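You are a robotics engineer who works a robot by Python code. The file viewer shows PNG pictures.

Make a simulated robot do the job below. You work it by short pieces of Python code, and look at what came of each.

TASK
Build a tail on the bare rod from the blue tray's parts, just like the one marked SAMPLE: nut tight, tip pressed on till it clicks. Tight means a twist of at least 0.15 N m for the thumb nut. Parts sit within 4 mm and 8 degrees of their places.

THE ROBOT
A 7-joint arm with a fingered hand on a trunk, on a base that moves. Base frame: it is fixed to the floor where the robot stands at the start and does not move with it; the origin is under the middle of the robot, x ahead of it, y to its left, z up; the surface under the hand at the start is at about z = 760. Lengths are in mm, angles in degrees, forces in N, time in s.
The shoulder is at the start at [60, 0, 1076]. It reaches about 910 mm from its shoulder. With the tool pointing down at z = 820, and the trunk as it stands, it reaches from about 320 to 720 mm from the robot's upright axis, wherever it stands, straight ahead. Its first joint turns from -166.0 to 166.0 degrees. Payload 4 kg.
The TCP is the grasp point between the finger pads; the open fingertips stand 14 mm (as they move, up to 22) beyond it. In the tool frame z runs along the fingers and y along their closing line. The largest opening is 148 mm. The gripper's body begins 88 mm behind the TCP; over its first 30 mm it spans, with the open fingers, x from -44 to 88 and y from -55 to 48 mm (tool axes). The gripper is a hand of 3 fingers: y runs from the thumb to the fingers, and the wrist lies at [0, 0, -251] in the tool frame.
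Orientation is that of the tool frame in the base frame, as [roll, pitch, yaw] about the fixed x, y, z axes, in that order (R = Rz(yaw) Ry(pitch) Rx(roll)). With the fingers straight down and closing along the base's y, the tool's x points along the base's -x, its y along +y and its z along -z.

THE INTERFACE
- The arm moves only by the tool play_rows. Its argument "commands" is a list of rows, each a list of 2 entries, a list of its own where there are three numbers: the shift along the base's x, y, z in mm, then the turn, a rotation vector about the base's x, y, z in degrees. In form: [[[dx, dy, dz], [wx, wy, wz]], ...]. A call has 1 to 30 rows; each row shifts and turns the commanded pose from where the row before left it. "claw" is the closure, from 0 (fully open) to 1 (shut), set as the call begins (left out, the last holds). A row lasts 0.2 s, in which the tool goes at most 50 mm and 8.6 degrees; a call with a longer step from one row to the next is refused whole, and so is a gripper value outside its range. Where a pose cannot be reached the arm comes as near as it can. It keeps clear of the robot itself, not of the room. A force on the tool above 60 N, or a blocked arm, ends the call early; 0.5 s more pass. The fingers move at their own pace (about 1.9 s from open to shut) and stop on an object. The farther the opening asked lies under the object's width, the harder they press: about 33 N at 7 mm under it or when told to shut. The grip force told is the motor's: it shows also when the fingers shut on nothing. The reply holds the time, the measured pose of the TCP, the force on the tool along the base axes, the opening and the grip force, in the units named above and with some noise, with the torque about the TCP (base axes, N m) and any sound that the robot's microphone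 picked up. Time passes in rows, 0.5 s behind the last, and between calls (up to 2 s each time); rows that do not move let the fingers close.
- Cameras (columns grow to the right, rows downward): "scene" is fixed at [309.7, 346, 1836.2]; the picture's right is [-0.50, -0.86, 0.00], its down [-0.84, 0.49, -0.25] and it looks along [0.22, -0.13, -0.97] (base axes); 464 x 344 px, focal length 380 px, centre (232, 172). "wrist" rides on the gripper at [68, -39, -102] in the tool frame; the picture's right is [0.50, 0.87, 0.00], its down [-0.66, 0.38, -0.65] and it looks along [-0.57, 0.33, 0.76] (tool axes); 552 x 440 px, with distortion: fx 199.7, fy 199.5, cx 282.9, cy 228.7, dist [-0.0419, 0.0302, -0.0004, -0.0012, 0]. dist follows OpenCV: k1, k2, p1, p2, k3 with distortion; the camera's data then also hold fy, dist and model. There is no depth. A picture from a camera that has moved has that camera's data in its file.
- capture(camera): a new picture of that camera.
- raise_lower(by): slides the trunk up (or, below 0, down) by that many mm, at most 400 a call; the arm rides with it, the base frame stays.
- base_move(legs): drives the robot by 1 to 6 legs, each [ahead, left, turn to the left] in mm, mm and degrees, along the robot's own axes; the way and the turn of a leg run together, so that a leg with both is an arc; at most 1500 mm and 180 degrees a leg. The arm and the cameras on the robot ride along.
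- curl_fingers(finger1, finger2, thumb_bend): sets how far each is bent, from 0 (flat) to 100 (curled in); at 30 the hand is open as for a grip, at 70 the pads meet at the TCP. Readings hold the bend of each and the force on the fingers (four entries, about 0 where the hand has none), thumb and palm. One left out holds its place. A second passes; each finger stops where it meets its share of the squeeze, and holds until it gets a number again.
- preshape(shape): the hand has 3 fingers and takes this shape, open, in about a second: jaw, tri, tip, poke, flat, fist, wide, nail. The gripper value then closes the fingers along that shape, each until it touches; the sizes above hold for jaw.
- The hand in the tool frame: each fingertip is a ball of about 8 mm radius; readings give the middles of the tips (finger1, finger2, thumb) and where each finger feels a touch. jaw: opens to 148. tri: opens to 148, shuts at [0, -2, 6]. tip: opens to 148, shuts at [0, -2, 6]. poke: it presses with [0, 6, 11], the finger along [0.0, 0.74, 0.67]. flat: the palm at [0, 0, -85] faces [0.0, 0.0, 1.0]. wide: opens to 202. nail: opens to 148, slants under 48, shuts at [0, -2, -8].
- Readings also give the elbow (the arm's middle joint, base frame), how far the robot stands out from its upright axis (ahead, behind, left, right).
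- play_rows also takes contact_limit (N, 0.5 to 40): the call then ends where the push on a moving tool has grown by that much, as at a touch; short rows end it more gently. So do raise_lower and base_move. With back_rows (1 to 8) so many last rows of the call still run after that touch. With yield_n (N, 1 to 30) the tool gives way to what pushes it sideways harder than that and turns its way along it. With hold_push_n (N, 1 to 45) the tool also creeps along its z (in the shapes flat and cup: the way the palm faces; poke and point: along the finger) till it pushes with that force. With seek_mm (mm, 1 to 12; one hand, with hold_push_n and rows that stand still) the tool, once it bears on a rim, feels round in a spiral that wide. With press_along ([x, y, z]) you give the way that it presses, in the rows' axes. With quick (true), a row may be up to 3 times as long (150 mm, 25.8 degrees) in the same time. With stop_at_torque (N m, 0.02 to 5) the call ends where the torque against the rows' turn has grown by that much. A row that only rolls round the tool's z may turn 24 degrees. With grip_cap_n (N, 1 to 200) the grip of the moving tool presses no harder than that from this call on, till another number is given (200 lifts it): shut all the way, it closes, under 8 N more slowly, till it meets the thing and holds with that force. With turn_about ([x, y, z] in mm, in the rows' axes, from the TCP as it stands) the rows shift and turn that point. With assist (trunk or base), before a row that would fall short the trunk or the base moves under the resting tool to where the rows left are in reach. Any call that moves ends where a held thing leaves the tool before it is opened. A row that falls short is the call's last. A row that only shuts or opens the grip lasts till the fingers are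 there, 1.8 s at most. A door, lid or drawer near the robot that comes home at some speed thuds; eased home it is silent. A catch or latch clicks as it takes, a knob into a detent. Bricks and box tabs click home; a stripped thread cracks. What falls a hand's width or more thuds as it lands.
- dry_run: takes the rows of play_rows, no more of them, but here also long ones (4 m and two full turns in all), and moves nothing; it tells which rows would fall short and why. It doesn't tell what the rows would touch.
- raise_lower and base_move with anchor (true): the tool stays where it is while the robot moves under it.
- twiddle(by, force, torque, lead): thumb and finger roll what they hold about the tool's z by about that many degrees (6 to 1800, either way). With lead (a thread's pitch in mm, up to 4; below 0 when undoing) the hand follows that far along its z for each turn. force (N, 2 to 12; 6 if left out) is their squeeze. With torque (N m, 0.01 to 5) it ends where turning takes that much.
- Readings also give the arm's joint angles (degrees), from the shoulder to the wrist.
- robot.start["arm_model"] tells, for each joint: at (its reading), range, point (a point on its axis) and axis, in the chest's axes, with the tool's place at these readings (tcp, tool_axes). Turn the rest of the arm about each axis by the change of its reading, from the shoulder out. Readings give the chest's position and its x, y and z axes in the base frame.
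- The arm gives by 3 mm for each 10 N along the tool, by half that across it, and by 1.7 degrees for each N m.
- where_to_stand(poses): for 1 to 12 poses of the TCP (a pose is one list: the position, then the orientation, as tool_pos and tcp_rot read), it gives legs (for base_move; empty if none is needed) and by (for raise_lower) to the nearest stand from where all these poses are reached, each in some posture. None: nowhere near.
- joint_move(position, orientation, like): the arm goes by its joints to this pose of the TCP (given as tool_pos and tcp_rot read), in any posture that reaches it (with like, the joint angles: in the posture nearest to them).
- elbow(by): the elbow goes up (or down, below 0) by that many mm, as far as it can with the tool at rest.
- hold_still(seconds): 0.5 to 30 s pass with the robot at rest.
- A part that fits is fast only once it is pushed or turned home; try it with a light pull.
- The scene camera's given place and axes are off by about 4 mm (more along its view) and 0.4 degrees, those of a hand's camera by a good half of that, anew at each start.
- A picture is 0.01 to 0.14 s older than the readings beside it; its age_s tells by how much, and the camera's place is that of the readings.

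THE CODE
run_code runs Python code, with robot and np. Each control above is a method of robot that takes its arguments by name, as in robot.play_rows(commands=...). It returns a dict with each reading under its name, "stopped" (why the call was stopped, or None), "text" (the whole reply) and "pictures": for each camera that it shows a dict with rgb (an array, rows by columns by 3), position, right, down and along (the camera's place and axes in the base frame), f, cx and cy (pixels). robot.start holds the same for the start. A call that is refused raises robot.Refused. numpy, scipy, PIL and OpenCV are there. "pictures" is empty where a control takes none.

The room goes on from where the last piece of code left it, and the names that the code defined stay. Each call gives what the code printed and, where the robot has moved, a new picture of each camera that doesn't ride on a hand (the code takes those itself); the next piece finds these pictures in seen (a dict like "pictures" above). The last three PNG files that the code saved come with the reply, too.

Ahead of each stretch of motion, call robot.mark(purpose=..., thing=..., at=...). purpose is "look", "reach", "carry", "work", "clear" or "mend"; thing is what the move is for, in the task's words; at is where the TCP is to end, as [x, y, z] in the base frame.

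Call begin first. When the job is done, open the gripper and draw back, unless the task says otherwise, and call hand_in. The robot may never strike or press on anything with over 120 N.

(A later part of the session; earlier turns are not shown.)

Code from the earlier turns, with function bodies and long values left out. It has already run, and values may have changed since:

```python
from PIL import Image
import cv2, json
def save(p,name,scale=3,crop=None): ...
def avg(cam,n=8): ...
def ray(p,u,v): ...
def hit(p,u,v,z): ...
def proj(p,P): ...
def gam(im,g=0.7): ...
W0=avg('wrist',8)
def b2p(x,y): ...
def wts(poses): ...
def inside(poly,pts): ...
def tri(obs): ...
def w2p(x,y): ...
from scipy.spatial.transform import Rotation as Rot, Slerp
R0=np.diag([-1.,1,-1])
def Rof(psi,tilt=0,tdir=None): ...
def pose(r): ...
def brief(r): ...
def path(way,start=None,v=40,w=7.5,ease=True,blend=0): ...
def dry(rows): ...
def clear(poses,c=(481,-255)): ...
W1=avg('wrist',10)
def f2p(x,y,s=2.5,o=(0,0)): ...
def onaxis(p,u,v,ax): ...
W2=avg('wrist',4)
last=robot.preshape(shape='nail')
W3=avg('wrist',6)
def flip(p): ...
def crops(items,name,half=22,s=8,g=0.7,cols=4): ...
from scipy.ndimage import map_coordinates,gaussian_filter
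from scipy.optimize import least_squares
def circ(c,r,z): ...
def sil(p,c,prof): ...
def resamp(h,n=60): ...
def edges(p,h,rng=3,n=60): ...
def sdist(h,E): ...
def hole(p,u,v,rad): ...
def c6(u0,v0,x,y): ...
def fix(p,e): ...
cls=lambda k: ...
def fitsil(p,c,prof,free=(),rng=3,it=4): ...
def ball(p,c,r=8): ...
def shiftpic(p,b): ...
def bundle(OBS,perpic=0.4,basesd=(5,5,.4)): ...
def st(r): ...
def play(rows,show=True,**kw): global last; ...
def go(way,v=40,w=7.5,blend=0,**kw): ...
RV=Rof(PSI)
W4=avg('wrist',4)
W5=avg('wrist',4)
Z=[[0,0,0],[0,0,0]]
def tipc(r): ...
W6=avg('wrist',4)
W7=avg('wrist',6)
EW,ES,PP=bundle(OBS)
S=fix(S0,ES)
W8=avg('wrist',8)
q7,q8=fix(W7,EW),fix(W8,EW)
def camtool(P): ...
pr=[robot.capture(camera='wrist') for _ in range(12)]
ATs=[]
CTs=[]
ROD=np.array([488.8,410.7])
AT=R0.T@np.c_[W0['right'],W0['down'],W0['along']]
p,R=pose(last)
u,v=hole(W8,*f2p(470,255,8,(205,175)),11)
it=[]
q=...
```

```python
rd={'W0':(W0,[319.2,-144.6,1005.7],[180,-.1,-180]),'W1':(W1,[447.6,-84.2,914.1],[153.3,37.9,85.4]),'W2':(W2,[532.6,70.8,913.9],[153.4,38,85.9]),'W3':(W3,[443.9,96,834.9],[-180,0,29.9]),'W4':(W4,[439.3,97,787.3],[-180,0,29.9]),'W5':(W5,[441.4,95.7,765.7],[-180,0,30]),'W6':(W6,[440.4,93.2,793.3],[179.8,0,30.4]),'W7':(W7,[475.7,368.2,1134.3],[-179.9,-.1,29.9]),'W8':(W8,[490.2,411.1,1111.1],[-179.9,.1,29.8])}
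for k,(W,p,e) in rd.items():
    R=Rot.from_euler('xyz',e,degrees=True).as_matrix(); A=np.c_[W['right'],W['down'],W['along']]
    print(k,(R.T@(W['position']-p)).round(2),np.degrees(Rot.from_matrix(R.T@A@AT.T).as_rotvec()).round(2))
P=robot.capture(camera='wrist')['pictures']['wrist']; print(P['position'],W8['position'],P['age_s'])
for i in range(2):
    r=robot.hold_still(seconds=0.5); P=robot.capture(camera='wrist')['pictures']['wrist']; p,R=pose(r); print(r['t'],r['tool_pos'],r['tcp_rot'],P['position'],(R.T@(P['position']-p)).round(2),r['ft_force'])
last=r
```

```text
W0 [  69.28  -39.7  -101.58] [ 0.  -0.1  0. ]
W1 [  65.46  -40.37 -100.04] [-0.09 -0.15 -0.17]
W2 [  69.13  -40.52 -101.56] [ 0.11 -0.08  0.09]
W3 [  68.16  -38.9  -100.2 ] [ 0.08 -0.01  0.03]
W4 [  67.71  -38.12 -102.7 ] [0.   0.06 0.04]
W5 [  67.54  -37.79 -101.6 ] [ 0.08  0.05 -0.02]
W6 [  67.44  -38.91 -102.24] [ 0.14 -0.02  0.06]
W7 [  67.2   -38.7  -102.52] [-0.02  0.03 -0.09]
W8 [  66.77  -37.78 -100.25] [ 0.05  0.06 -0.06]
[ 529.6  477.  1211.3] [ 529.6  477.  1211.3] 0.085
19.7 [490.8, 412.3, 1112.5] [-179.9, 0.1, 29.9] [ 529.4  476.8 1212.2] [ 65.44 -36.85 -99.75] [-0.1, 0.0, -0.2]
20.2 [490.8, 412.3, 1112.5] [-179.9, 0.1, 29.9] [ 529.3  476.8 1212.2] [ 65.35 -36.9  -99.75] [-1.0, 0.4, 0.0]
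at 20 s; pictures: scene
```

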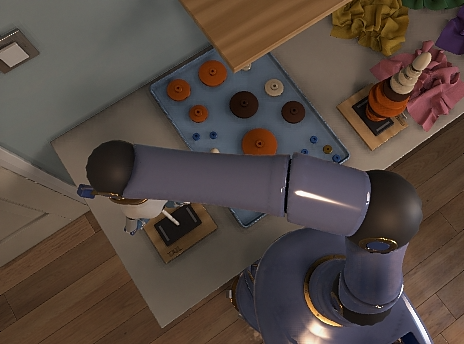

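```python
CT=np.array([67.9,-39.2,-101.8])
AT=RV.T@np.c_[W3['right'],W3['down'],W3['along']]
AT=Rot.from_matrix(np.array([Rot.from_euler('xyz',e,degrees=True).as_matrix().T@np.c_[W['right'],W['down'],W['along']] for W,p,e in rd.values()])).mean().as_matrix(); print(AT.round(4))
for k,(W,p,e) in rd.items():
    a,R=camtool(W); print(k,a.round(1),p,(a-p).round(1),np.degrees(Rot.from_matrix(R@RV.T).as_rotvec()).round(2))
print('W3->W4',(camtool(W4)[0]-camtool(W3)[0]).round(1),'cmd',(-4.6,-.3,-46.9))
print('W6->W7',(camtool(W7)[0]-camtool(W6)[0]).round(1),'cmd',(37.6,274.8,341.7))
print('W7->W8',(camtool(W8)[0]-camtool(W7)[0]).round(1),'cmd',(13.3,41.8,-22.3))
p,R=camtool(W8)
for dz in(11,12.3,13.5): print(dz,(hit(q8,u,v,p[2]+dz)-p).round(2))
# fit the held collar
x,hh,n,e=fitsil(q8,p,lambda a:[(19.5,p[2]+a[0]),(21,p[2]+a[0]-1.5),(21,p[2]+a[0]-10.5),(19.5,p[2]+a[0]-12)],(12.3,)); print(x-[p[0],p[1],0],n,e)
crops([(W8,*hh.mean(0),hh)],'a.png',half=55,s=8,cols=1)
```

```text
[[ 4.996e-01 -6.551e-01 -5.668e-01]
 [ 8.663e-01  3.782e-01  3.264e-01]
 [ 5.000e-04 -6.540e-01  7.565e-01]]
W0 [ 318.  -145.  1005.6] [319.2, -144.6, 1005.7] [-1.2 -0.4 -0.1] [ 4.0000e-02 -5.0000e-02  1.4999e+02]
W1 [447.4 -87.3 914.3] [447.6, -84.2, 914.1] [-0.2 -3.1  0.2] [-47.72  -1.93  61.32]
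W2 [531.3  71.2 912.5] [532.6, 70.8, 913.9] [-1.3  0.4 -1.4] [-47.59  -1.96  61.51]
W3 [444.2  96.  833.3] [443.9, 96, 834.9] [ 0.3 -0.  -1.6] [ 0.04  0.01 -0.15]
W4 [439.8  96.  788.1] [439.3, 97, 787.3] [ 0.5 -1.   0.8] [ 0.01 -0.09 -0.15]
W5 [441.9  94.4 765.4] [441.4, 95.7, 765.7] [ 0.5 -1.3 -0.3] [ 0.07 -0.04  0.01]
W6 [440.   92.9 793.7] [440.4, 93.2, 793.3] [-0.4 -0.3  0.4] [-0.09 -0.05  0.33]
W7 [ 475.6  367.3 1135. ] [475.7, 368.2, 1134.3] [-0.1 -0.9  0.7] [ 0.11 -0.11 -0.02]
W8 [ 490.1  409.4 1109.4] [490.2, 411.1, 1111.1] [-0.1 -1.7 -1.7] [ 0.09  0.07 -0.15]
W3->W4 [ -4.4   0.1 -45.1] cmd (-4.6, -0.3, -46.9)
W6->W7 [ 35.6 274.4 341.3] cmd (37.6, 274.8, 341.7)
W7->W8 [ 14.5  42.1 -25.6] cmd (13.3, 41.8, -22.3)
11 [-0.94 -2.86 11.  ]
12.3 [-0.38 -1.83 12.3 ]
13.5 [ 0.13 -0.87 13.5 ]
[ 0.50271871  0.39219053 14.30024945] 43 0.1449996547547377
at 20 s; pictures: a.png
```

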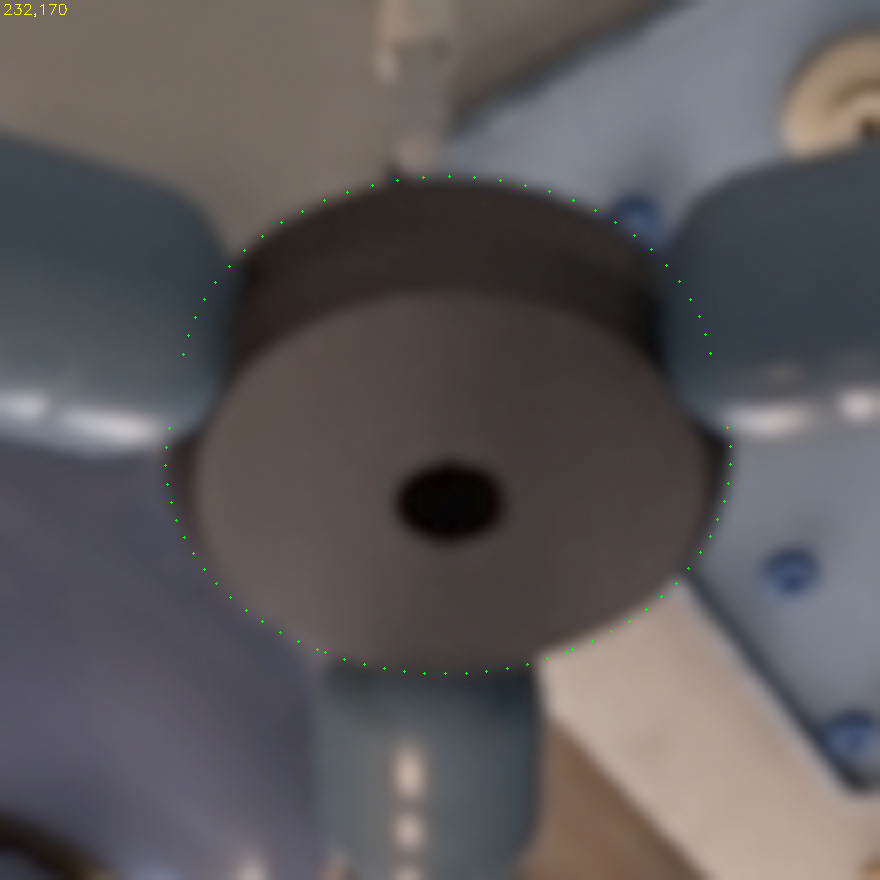

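```python
def here():
    return camtool(robot.capture(camera='wrist')['pictures']['wrist'])
def st(r):
    p,R=here(); ex=' | '.join(l for l in r['text'].split('\n') if not l.startswith(('t:','tool_pos','tcp_rot','ft_force','wrist_torque','finger_gap','gripper_force','shape','bend','finger forces','fingertips','joint','elbow','trunk travel','robot x','stands out','chest','touch')))
    return f"t{r['t']} cam{p.round(1).tolist()} p{r['tool_pos']} dR{np.degrees(Rot.from_matrix(R@RV.T).as_rotvec()).round(1).tolist()} F{r['ft_force']} T{r['wrist_torque']} gap{r['finger_gap']} ff{[r['finger forces'][i] for i in(0,1,4,5)]} el{np.round(r['elbow']).tolist()} ch{r['chest position'][2]} {ex}"
def go(way,v=40,w=7.5,blend=0,**kw):
    rows,ps=path(way,start=here(),v=v,w=w,blend=blend); return play(rows,**kw)
r=go([([488.4,410.7,1090],RV)],v=10)
W9=avg('wrist',6); q=fix(W9,EW)
h=np.vstack([proj(q,[[ROD[0],ROD[1],z] for z in range(777,1080,10)])])
crops([(W9,*proj(q,[*ROD,1040])[0],h)],'a.png',half=80,s=6,cols=1)
```

```text
t21.2 cam[491.1, 410.5, 1090.2] p[490.4, 411.8, 1091.9] dR[0.1, 0.1, -0.0] F[-0.6, -0.3, 0.6] T[0.01, -0.01, -0.01] gap38.1 ff[10.3, 9.5, 9.2, 0.0] el[283.0, 161.0, 1384.0] ch1077.2
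at 21 s; pictures: scene, a.png
```

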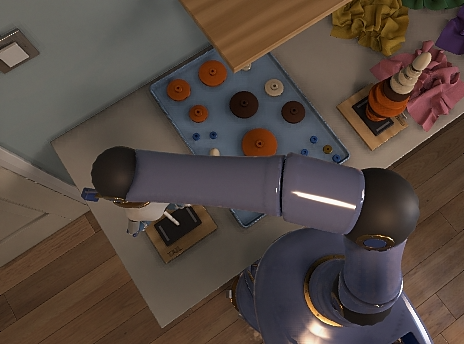

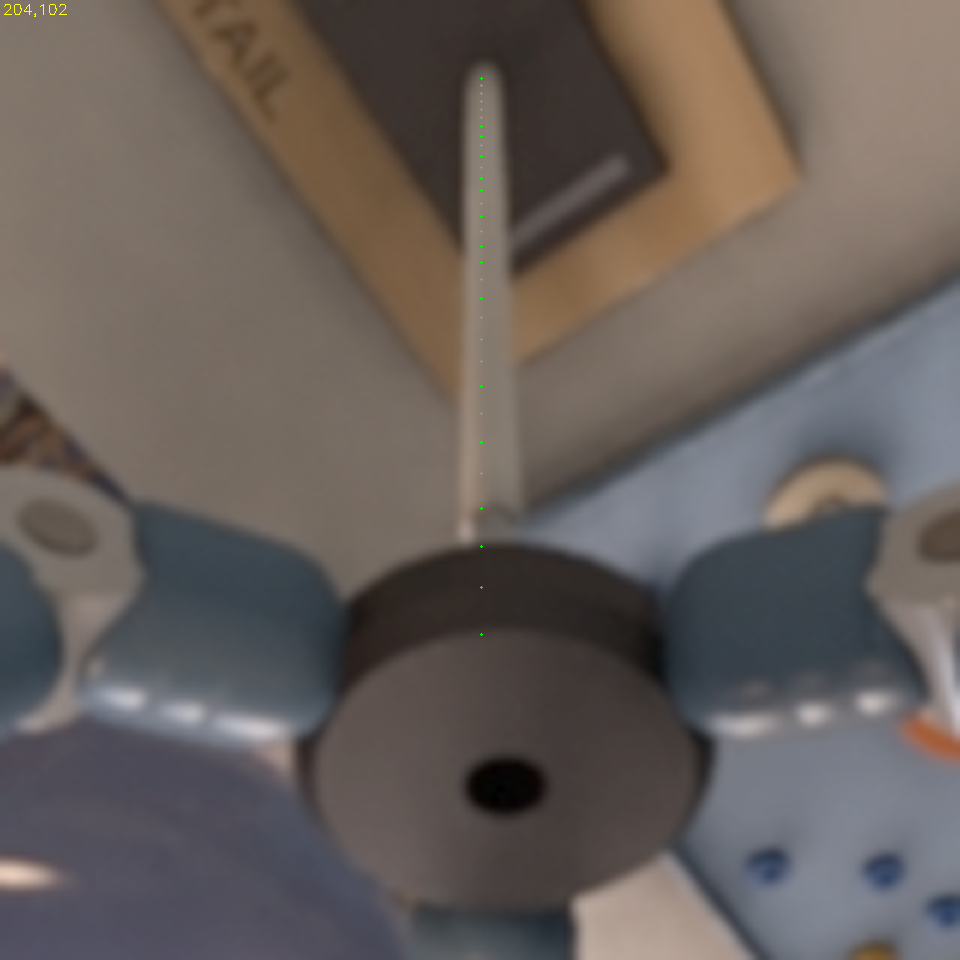

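```python
def rel(ds,**kw): return play([[list(map(float,d)),[0,0,0]] for d in ds],**kw)
r=rel([(-1.6,-0.4,-4)]+[(0,0,-4)]*12,contact_limit=4)
W10=avg('wrist',4); save(gam(flip(W10),0.7),'a.png',6,(185,130,355,330))
```

```text
t24.2 cam[487.7, 412.1, 1051.6] p[487.7, 412.6, 1051.6] dR[0.0, 0.1, -0.0] F[0.5, 0.4, 0.2] T[0.01, -0.01, 0.0] gap38.1 ff[14.0, 10.1, 9.6, 0.0] el[292.0, 163.0, 1382.0] ch1076.7 stopped in row 12: the force on the tool changed by as much as was asked; the commanded pose now lies on the row's line, as far along as the tool got
at 24 s; pictures: scene, a.png
```

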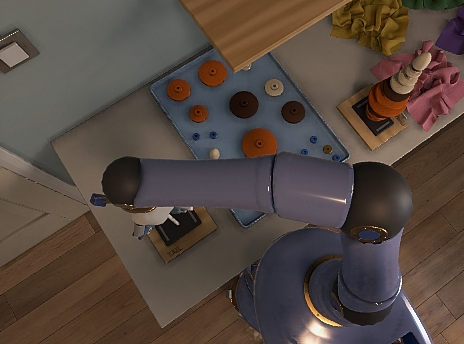

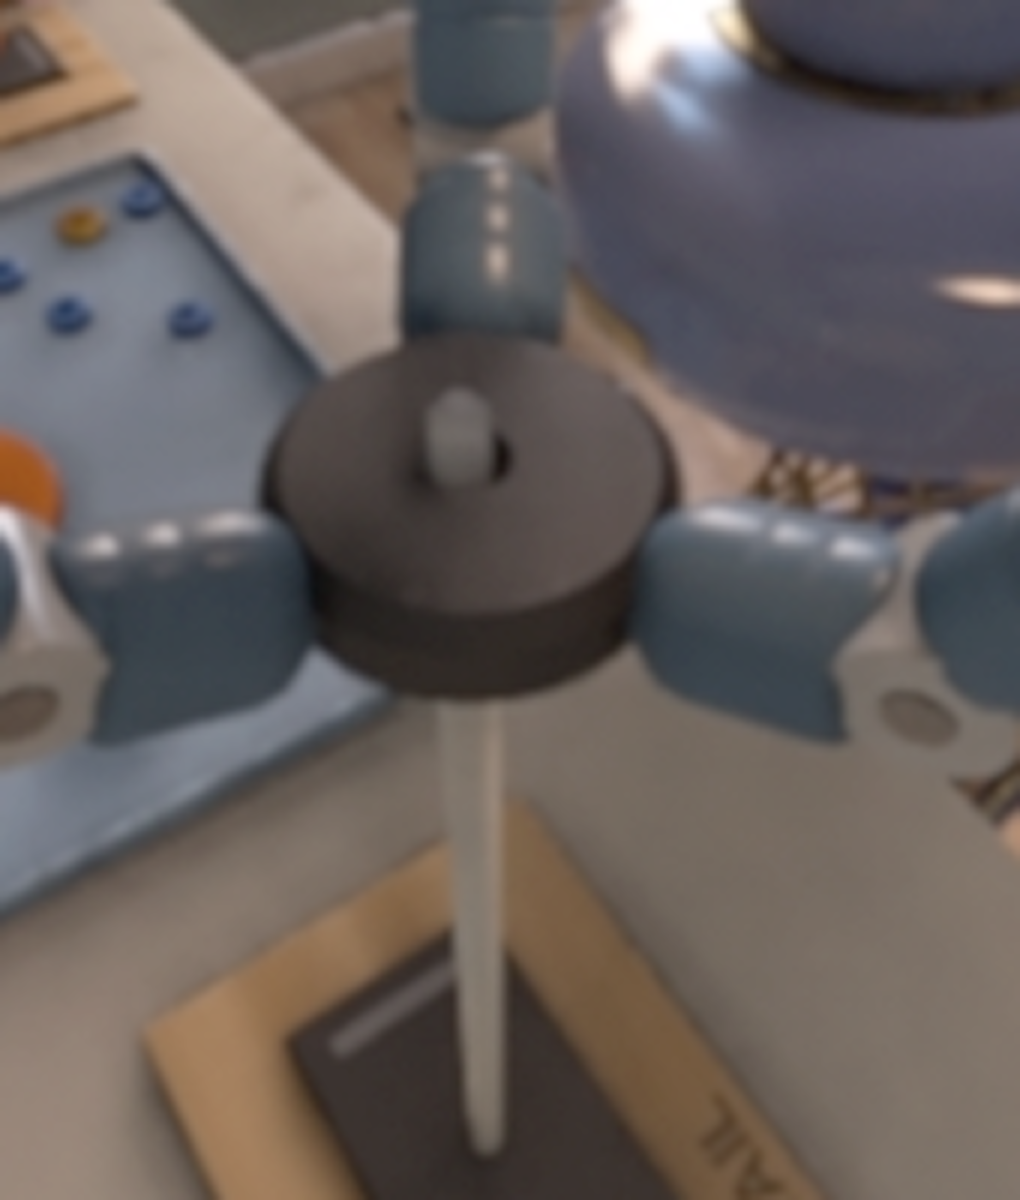

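```python
W10=avg('wrist',12)
A=np.hstack([cv2.resize(gam(flip(W),0.6)[183:229,241:287],None,fx=16,fy=16,interpolation=cv2.INTER_CUBIC) for W in(W9,W10)])
Image.fromarray(A).save('a.png'); print(last['text'])
```

```text
t: 24.2
tool_pos: [487.7, 412.6, 1051.6]
tcp_rot: [-179.9, 0.1, 29.9]
ft_force: [0.5, 0.4, 0.2]
wrist_torque: [0.01, -0.01, 0.0]
finger_gap: 38.1
gripper_force: 12.2
shape: nail
bend: [64.0, 65.0, 54.0]
finger forces: [14.0, 10.1, 0.0, 0.1, 9.6, 0.0]
fingertips: [[24.3, 13.8, -8.9], [-23.1, 14.1, -9.2], [0.1, -24.8, -8.8]]
touch: [[20.3, 11.3, -7.3], [-17.8, 12.2, -9.0], [-1.2, -20.2, -7.2]]
joint angles: [9.2, 22.5, 58.5, 98.9, -20.1, 70.1, 114.5]
elbow: [292.3, 163.2, 1381.5]
joints allow a turn about the tool's z of: [70.0, -320.0]
trunk travel left (down, up): [-511.0, 79.0]
robot x, y, heading: [83.6, 157.1, 0.1]
stands out: [481.0, 351.0, 353.0, 295.0]
chest position: [84.5, 155.9, 1076.7]
chest axes: [[1.0, 0.0013, 0.0], [-0.0013, 1.0, -0.0001], [0.0, 0.0001, 1.0]]
stopped in row 12: the force on the tool changed by as much as was asked; the commanded pose now lies on the row's line, as far along as the tool got
at 24 s; pictures: a.png
```

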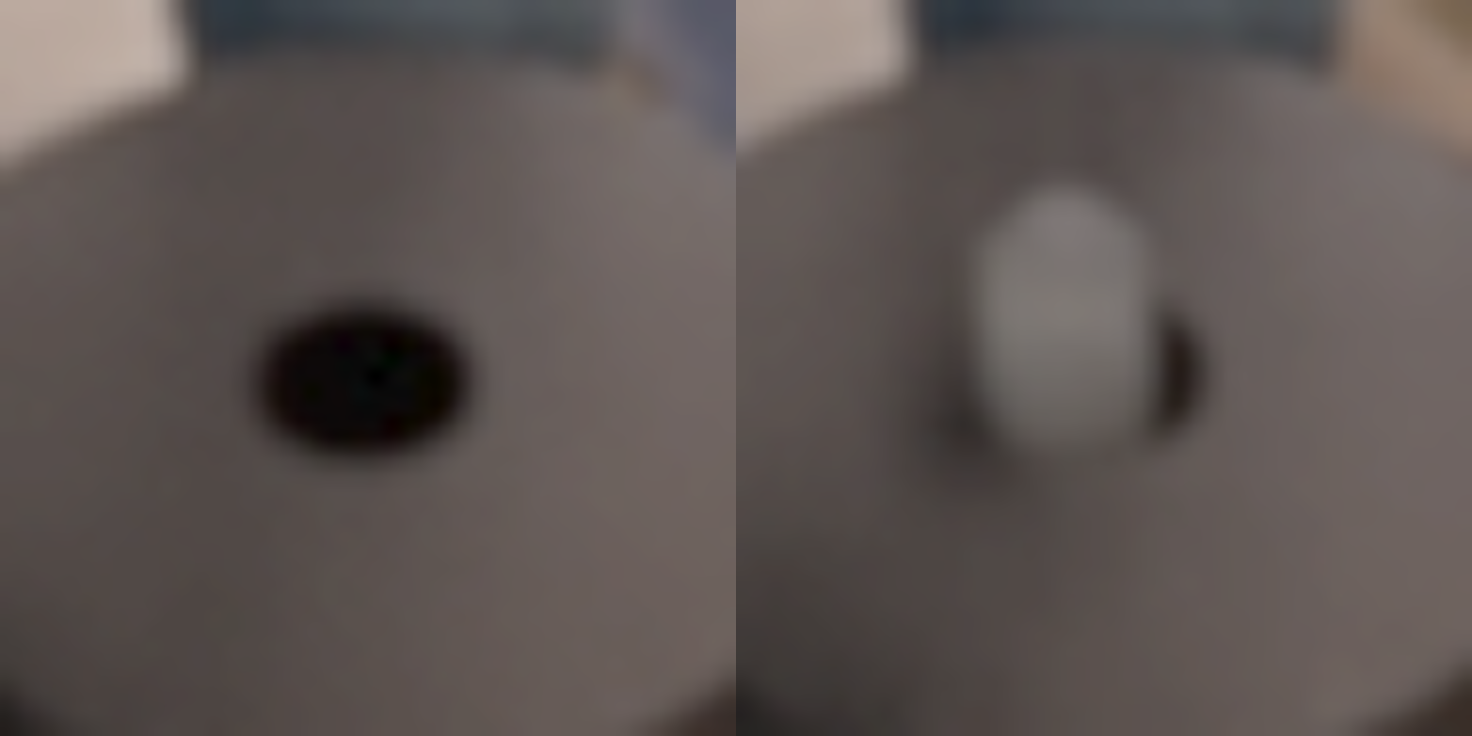

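```python
r=rel([(1.5,0.1,0),(0,0,-2),(0,0,-3),(0,0,-4),(0,0,-5),(0,0,-5),(0,0,-5)],contact_limit=5,yield_n=1.5)
W11=avg('wrist',4); save(gam(flip(W11),0.7),'a.png',6,(185,100,355,300))
```

```text
t26.0 cam[489.6, 413.5, 1026.9] p[489.0, 413.7, 1027.4] dR[0.1, 0.1, -0.1] F[-0.1, -1.4, 0.2] T[0.04, 0.0, -0.03] gap38.1 ff[12.9, 10.4, 9.4, 0.0] el[303.0, 164.0, 1374.0] ch1076.8
at 26 s; pictures: scene, a.png
```

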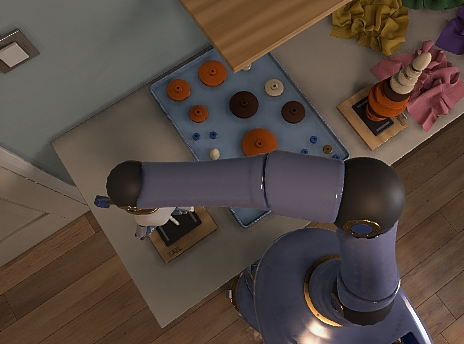

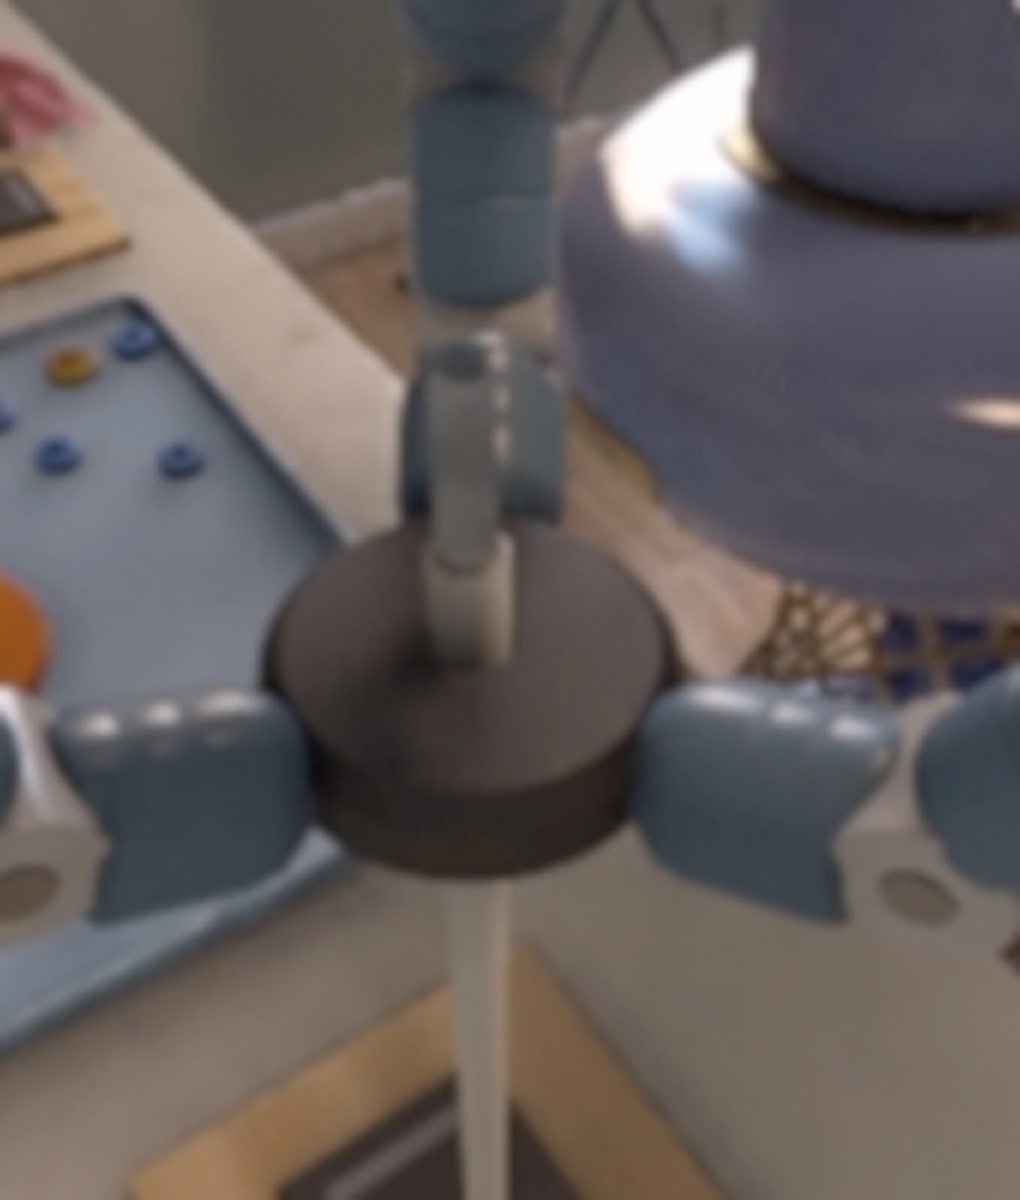

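```python
r=rel([(0,0,-7)]*4,contact_limit=6,yield_n=1.5)
Wr=avg('wrist',2)
robot.mark(purpose='clear',thing='black collar',at=[489,412,1100])
r=play([Z],claw=0.66)
Wa=avg('wrist',2)
r=go([([489,413,1100],RV)],v=35)
Wb=avg('wrist',4)
Image.fromarray(cv2.resize(np.hstack([gam(flip(W))[60:380,185:355] for W in(Wr,Wa,Wb)]),None,fx=3,fy=3,interpolation=cv2.INTER_CUBIC)).save('a.png')
```

```text
t27.5 cam[489.2, 413.5, 999.9] p[487.1, 413.9, 998.7] dR[0.1, 0.1, -0.1] F[-1.0, -0.5, 0.5] T[0.0, -0.03, 0.0] gap38.1 ff[12.6, 10.3, 9.4, 0.1] el[314.0, 169.0, 1369.0] ch1076.8 
t28.8 cam[489.2, 413.6, 1000.2] p[487.1, 414.0, 999.0] dR[0.1, 0.1, -0.1] F[-0.1, 0.1, -0.7] T[-0.01, 0.0, 0.02] gap50.3 ff[0.0, 0.1, 0.1, 0.0] el[314.0, 169.0, 1369.0] ch1076.8 mean force: [-0.1, -0.36, -0.03] | heard: thud
t30.2 cam[489.0, 413.1, 1100.3] p[488.6, 413.3, 1100.7] dR[0.2, 0.2, -0.1] F[-0.2, 0.7, 0.1] T[-0.01, -0.01, 0.01] gap50.4 ff[0.1, 0.1, 0.0, 0.0] el[284.0, 165.0, 1384.0] ch1076.6
at 30 s; pictures: scene, a.png
```

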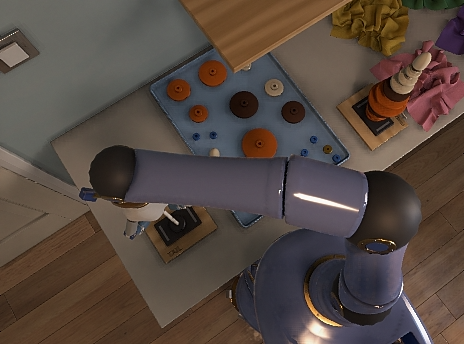

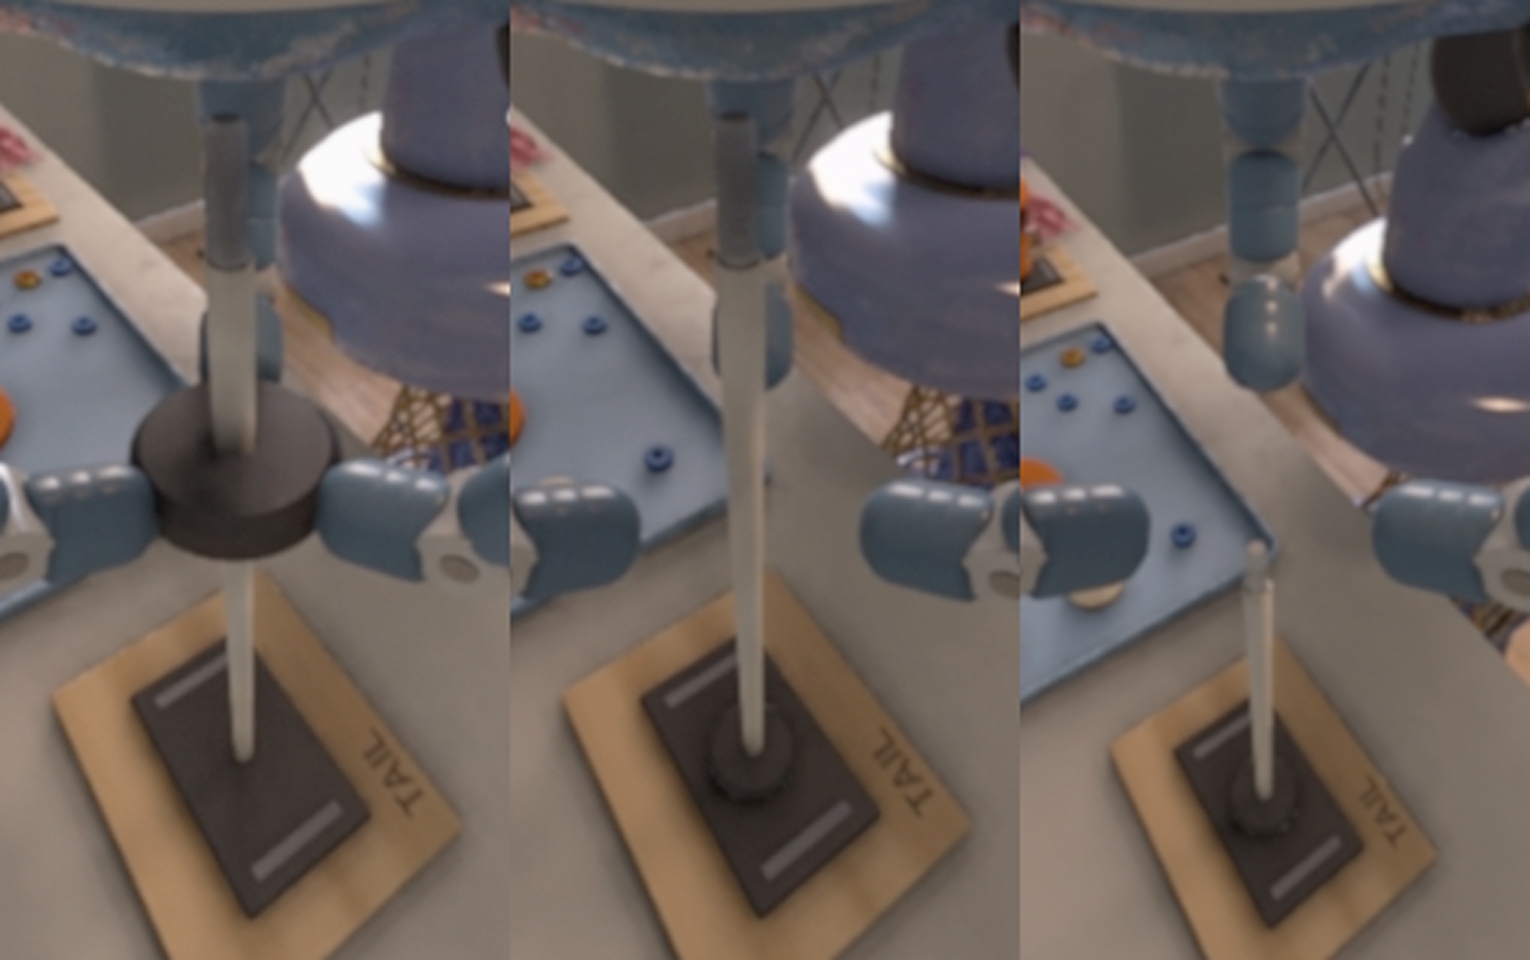

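```python
AM=robot.start['arm_model']; q0=np.array(AM['at']); PT=np.array(AM['point']); AX=np.array(AM['axis']); AX/=np.linalg.norm(AX,axis=1)[:,None]; RG=np.array(AM['range'])
def fk(q,chest=None):
    c=np.array(last['chest position'] if chest is None else chest); R=np.eye(3); t=np.zeros(3); pts=[];axs=[]
    for i in range(7):
        pts.append(R@PT[i]+t); axs.append(R@AX[i]); M=Rot.from_rotvec(AX[i]*np.radians(q[i]-q0[i])).as_matrix()
        t=t+R@(PT[i]-M@PT[i]); R=R@M
    return R@np.array(AM['tcp'])+t+c,R@np.array(AM['tool_axes']).T,np.array(pts)+c,np.array(axs)
def swivel(S,E,W):
    d=(W-S)/np.linalg.norm(W-S); l=np.cross([0,0,1],d); l/=np.linalg.norm(l); u=np.cross(d,l); return np.degrees(np.arctan2((E-S)@l,(E-S)@u))
def ik(p,R,sw,qi):
    def f(q):
        a,b,pts,_=fk(q); return np.r_[a-p,200*Rot.from_matrix(b@R.T).as_rotvec(),2*(swivel(pts[1],pts[3],pts[5])-sw)]
    s=least_squares(f,np.clip(qi,RG[:,0]+.1,RG[:,1]-.1),bounds=(RG[:,0],RG[:,1])); return s.x,s.cost
def shelfd(P):
    P=np.atleast_2d(P); a=np.radians(4.1); d=P[:,:2]-[653,136]; x=d@[np.cos(a),np.sin(a)]; y=d@[-np.sin(a),np.cos(a)]
    return np.linalg.norm(np.c_[np.maximum(-x,0),np.maximum(y,0),np.maximum(np.maximum(1098-P[:,2],P[:,2]-1122),0)],axis=1)
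def armclear(E,p,R):
    W=p+R@[0,0,-251]; t=np.linspace(0,1,30)[:,None]
    return round(min((shelfd(np.array(E)+(W-E)*t)-45).min(),(shelfd(p+R@[0,0,-90]+(R@[0,0,-161])*t)-45).min()),0)
qn=np.array(last['joint angles']); a,b,pts,_=fk(qn); print(qn,a,pts[3],last['elbow'],swivel(pts[1],pts[3],pts[5]))
for P in([750,199.5,777],[750,199.5,805],[735,260,830]):
  for sw in(-20,0,20,35,50):
    q,c=ik(np.array(P),RV,sw,qn); E=fk(q)[2][3]; print(P,sw,q.round(),round(c,2),E.round(),armclear(E,np.array(P),RV))
rows,ps=path([([600,400,1060],RV),([735,260,830],RV)],start=here(),blend=2); r=robot.dry_run(commands=rows); print(r)
```

```text
[  9.4  19.9  58.9  92.3 -17.2  77.6 111.9] [ 488.4901066   413.04595604 1101.24905931] [ 280.01625263  165.11904132 1386.88843824] [284.3, 164.7, 1383.8] -20.270831840045062
[750, 199.5, 777] -20 [  6.  67.  22.  60. -24.  57.  76.] 0.0 [ 468.  134. 1175.] -3.0
[750, 199.5, 777] 0 [-4. 65. -0. 60.  0. 55. 64.] 0.0 [ 465.  179. 1183.] 13.0
[750, 199.5, 777] 20 [-15.  67. -22.  60.  24.  57.  52.] 0.0 [ 461.  224. 1175.] 29.0
[750, 199.5, 777] 35 [-21.  71. -37.  60.  41.  61.  45.] 0.0 [ 458.  254. 1160.] 39.0
[750, 199.5, 777] 50 [-27.  76. -52.  60.  56.  67.  39.] 0.0 [ 454.  280. 1136.] 44.0
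[750, 199.5, 805] -20 [  7.  64.  22.  60. -23.  59.  76.] 0.0 [ 462.  133. 1192.] -5.0
[750, 199.5, 805] 0 [-4. 62. -0. 60.  0. 57. 64.] 0.0 [ 459.  179. 1200.] 11.0
[750, 199.5, 805] 20 [-15.  64. -22.  60.  23.  59.  52.] 0.0 [ 455.  224. 1192.] 22.0
[750, 199.5, 805] 35 [-22.  68. -38.  60.  40.  63.  45.] 0.0 [ 453.  255. 1176.] 25.0
[750, 199.5, 805] 50 [-27.  73. -53.  60.  55.  69.  39.] 0.0 [ 450.  281. 1152.] 25.0
[735, 260, 830] -20 [  2.  61.  23.  63. -23.  60.  82.] 0.0 [ 454.  161. 1213.] 45.0
[735, 260, 830] 0 [-10.  59.  -0.  64.   0.  58.  70.] 0.0 [ 446.  209. 1221.] 63.0
[735, 260, 830] 20 [-22.  61. -23.  64.  23.  60.  58.] 0.0 [ 438.  257. 1213.] 74.0
[735, 260, 830] 35 [-29.  65. -39.  64.  40.  64.  50.] 0.0 [ 432.  290. 1196.] 74.0
[735, 260, 830] 50 [-35.  70. -54.  64.  55.  70.  44.] 0.0 [ 427.  317. 1170.] 74.0
{'stopped': None, 'text': 'every row is in reach\nfingertips at the last pose, as now bent (base frame): [[768.0, 259.0, 836.0], [719.0, 231.0, 836.0], [718.0, 288.0, 836.0]]', 'every row is in reach': '', 'fingertips at the last pose, as now bent (base frame)': [[768.0, 259.0, 836.0], [719.0, 231.0, 836.0], [718.0, 288.0, 836.0]], 'pictures': {}}
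at 30 s; pictures: scene
```

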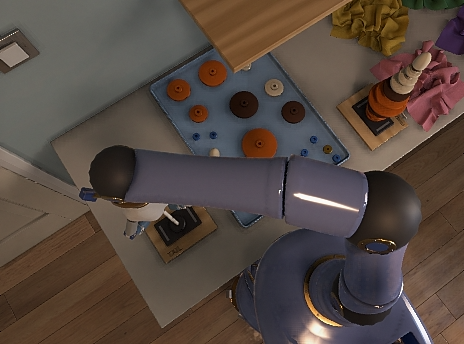

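```python
robot.mark(purpose='reach',thing='small orange disc',at=[750,200,777])
r=go([([590,395,1075],RV)],claw=0.81)
qn=np.array(last['joint angles']); tgt=np.array([742,225,820.]); q,c=ik(tgt,RV,40,qn); print(q.round())
for t in np.linspace(0,1,8):
    a,b,pts,_=fk(qn+(q-qn)*t); print(a.round(),pts[3].round(),armclear(pts[3],a,b),round(np.degrees(np.arccos(-b[2,2]))))
```

```text
t31.6 cam[591.9, 393.2, 1073.5] p[590.6, 394.4, 1075.6] dR[-0.3, -0.3, 0.4] F[-0.5, 0.4, 0.6] T[0.01, -0.01, -0.01] gap30.0 ff[0.0, 0.0, 0.1, 0.1] el[356.0, 170.0, 1337.0] ch1076.8 
[-27.  68. -44.  63.  45.  65.  45.]
[ 591.  394. 1075.] [ 356.  169. 1341.] 225.0 0
[ 602.  380. 1015.] [ 380.  180. 1319.] 197.0 9
[614. 364. 960.] [ 400.  193. 1296.] 158.0 15
[629. 343. 911.] [ 417.  208. 1272.] 117.0 18
[649. 316. 869.] [ 429.  224. 1248.] 88.0 18
[674. 285. 837.] [ 437.  242. 1225.] 68.0 14
[705. 253. 820.] [ 441.  261. 1203.] 52.0 8
[742. 225. 820.] [ 441.  281. 1182.] 42.0 0
at 32 s; pictures: scene
```

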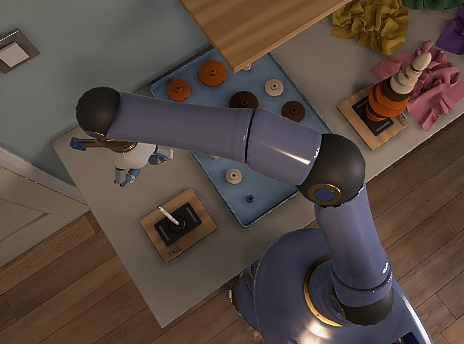

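```python
def eul(R): return Rot.from_matrix(R).as_euler('xyz',degrees=True).round(2).tolist()
last=robot.joint_move(position=tgt.tolist(),orientation=eul(RV),like=q.round(1).tolist()); print(st(last),last['joint angles'])
def sw(r): 
    a,b,pts,_=fk(np.array(r['joint angles']),r['chest position']); return round(swivel(pts[1],pts[3],pts[5]))
print(sw(last),armclear(last['elbow'],*here()))
W12=avg('wrist',6); save(gam(flip(W12)),'a.png',2.5)
```

```text
t34.4 cam[742.5, 223.9, 819.6] p[742.8, 224.6, 820.9] dR[0.1, 0.2, -0.1] F[-0.6, -0.3, -0.7] T[-0.02, 0.02, -0.04] gap28.3 ff[0.0, 0.1, 0.0, 0.0] el[441.0, 281.0, 1182.0] ch1077.0  [-27.4, 67.8, -44.6, 62.5, 45.6, 66.0, 44.5]
41 40.0
at 34 s; pictures: scene, a.png
```

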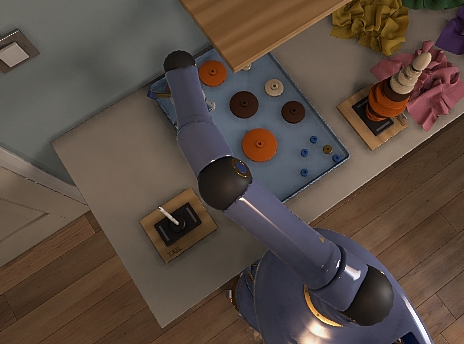

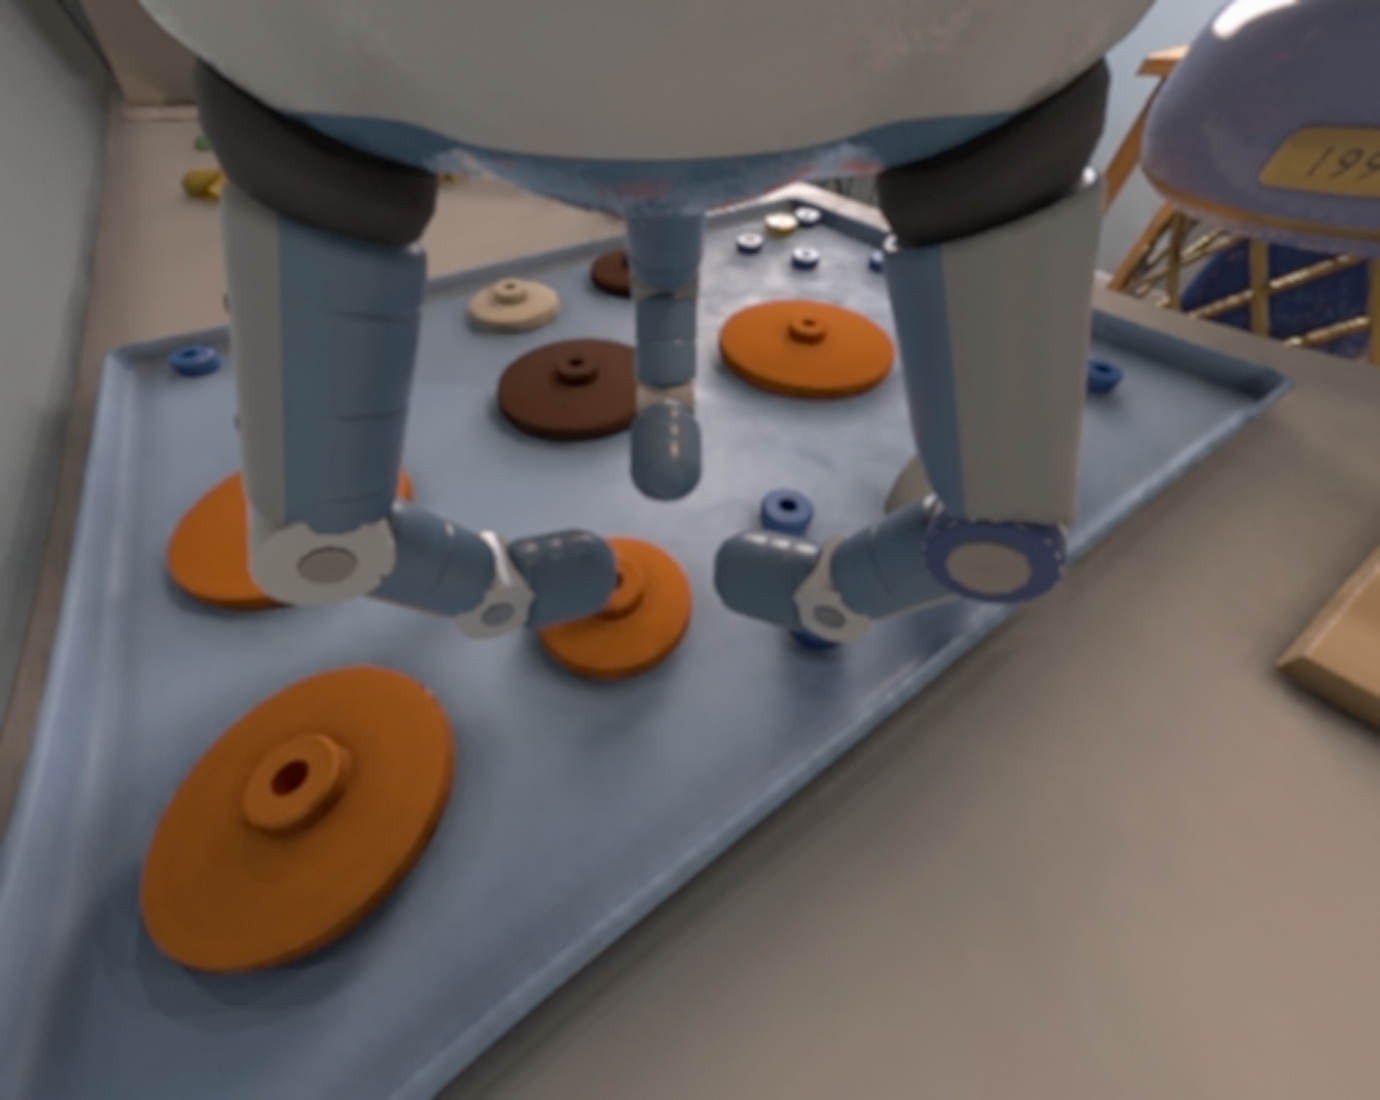

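```python
q=fix(W12,EW); p,R=camtool(W12)
def fplane(q,p,R,u,v,ang,off):
    e=np.array([np.cos(np.radians(ang)),np.sin(np.radians(ang)),0]); n=np.array([-e[1],e[0],0]); o=R.T@(q['position']-p); d=R.T@ray(q,u,v); n*=np.sign(o@n)
    X=o+d*(off-o@n)/(d@n); return round(X@e,1),round(X[2],1)
for off in(8,11):
    print(off,'DIP',fplane(q,p,R,*f2p(497,613),30,off),fplane(q,p,R,*f2p(827,615),-90,off),'PIP',fplane(q,p,R,*f2p(327,565),30,off+2),fplane(q,p,R,*f2p(986,570),-90,off+2))
print(last['fingertips'])
for k,(x,y,rad) in dict(oS=(290,776,10),s2=(787,505,5),bL=(576,363,3.5),oL=(807,323,3),s8=(191,353,4)).items():
    print(k,hit(q,*hole(W12,*f2p(x,y),rad),PP[k][2]).round(1),PP[k].round(1))
r=go([([749.7,199.5,796],RV)],v=15); print(sw(r),armclear(r['elbow'],*here()))
W13=avg('wrist',4); save(gam(flip(W13)),'a.png',5,(150,150,400,300))
```

```text
8 DIP (np.float64(41.8), np.float64(-16.7)) (np.float64(43.0), np.float64(-16.9)) PIP (np.float64(59.0), np.float64(-46.6)) (np.float64(59.9), np.float64(-45.9))
11 DIP (np.float64(41.6), np.float64(-20.8)) (np.float64(43.0), np.float64(-21.2)) PIP (np.float64(57.9), np.float64(-49.4)) (np.float64(58.9), np.float64(-48.8))
[[19.0, 10.2, -7.6], [-19.6, 10.2, -7.8], [-0.8, -22.3, -8.6]]
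oS [847.8 215.  783.9] [848.3 213.5 783.9]
s2 [668.6 196.9 774.6] [667.4 195.6 774.6]
bL [705.7  68.  783.9] [705.7  66.7 783.9]
oL [572.4  94.9 783.9] [572.3  94.3 783.9]
s8 [887.2 -65.9 774.6] [888.  -70.4 774.6]
t35.5 cam[748.8, 201.1, 795.8] p[749.8, 201.8, 796.7] dR[-0.2, -0.2, 0.3] F[-0.1, -0.1, -0.2] T[0.02, -0.03, 0.01] gap28.3 ff[0.0, 0.0, 0.0, 0.0] el[450.0, 267.0, 1164.0] ch1076.8 
40 33.0
at 36 s; pictures: scene, a.png
```

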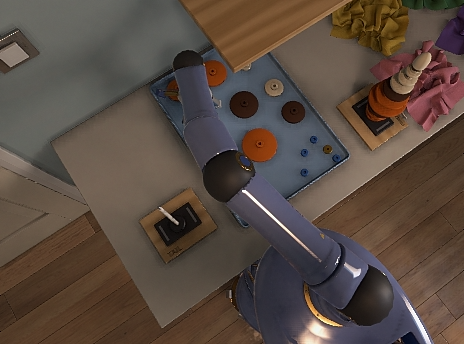

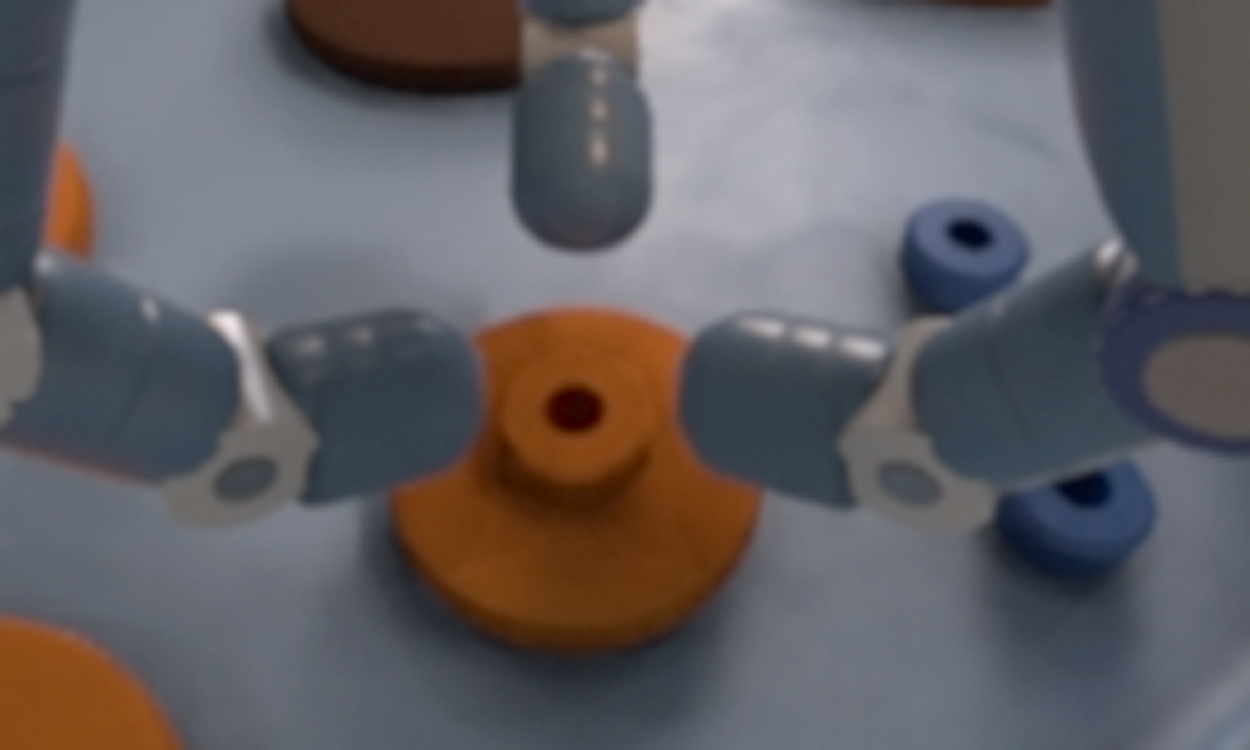

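```python
def findhole(W,P,dia=8):
    q=fix(W,EW); u,v=proj(q,P)[0]; rad=dia*200/np.linalg.norm(np.array(P)-q['position'])*0.85
    im=gaussian_filter(W['rgb'].astype(float).sum(2),rad/3); n=int(rad*0.9)+1; u0,v0=int(round(u)),int(round(v))
    sub=im[v0-n:v0+n+1,u0-n:u0+n+1]; j,i=np.unravel_index(sub.argmin(),sub.shape)
    u,v=hole(W,u0-n+i,v0-n+j,rad); return hit(q,u,v,P[2]),(u,v)
c,uv=findhole(W13,PP['oXS']); p,_=here(); print(c,p,uv,f2p(575,408,5,(150,150)))
d=c-p
r=rel([(d[0],d[1],-5),(0,0,-5),(0,0,-4),(0,0,-3),(0,0,-3),(0,0,-3),(0,0,-2)],contact_limit=2.5)
W14=avg('wrist',3); save(gam(flip(W14)),'a.png',5,(150,150,400,300))
```

```text
[748.78004826 200.74215081 783.89537177] [748.82836183 201.079004   795.803444  ] (np.float64(286.63658903683256), np.float64(207.4909848362469)) (286.4, 207.8)
t37.4 cam[748.3, 200.3, 776.1] p[748.9, 199.7, 774.3] dR[-0.2, -0.3, 0.3] F[0.7, 0.1, 0.7] T[0.02, 0.01, 0.0] gap28.0 ff[0.1, 0.3, 1.0, 0.1] el[458.0, 264.0, 1154.0] ch1076.8 stopped in row 7: the force on the tool changed by as much as was asked; the commanded pose now lies on the row's line, as far along as the tool got
at 37 s; pictures: scene, a.png
```

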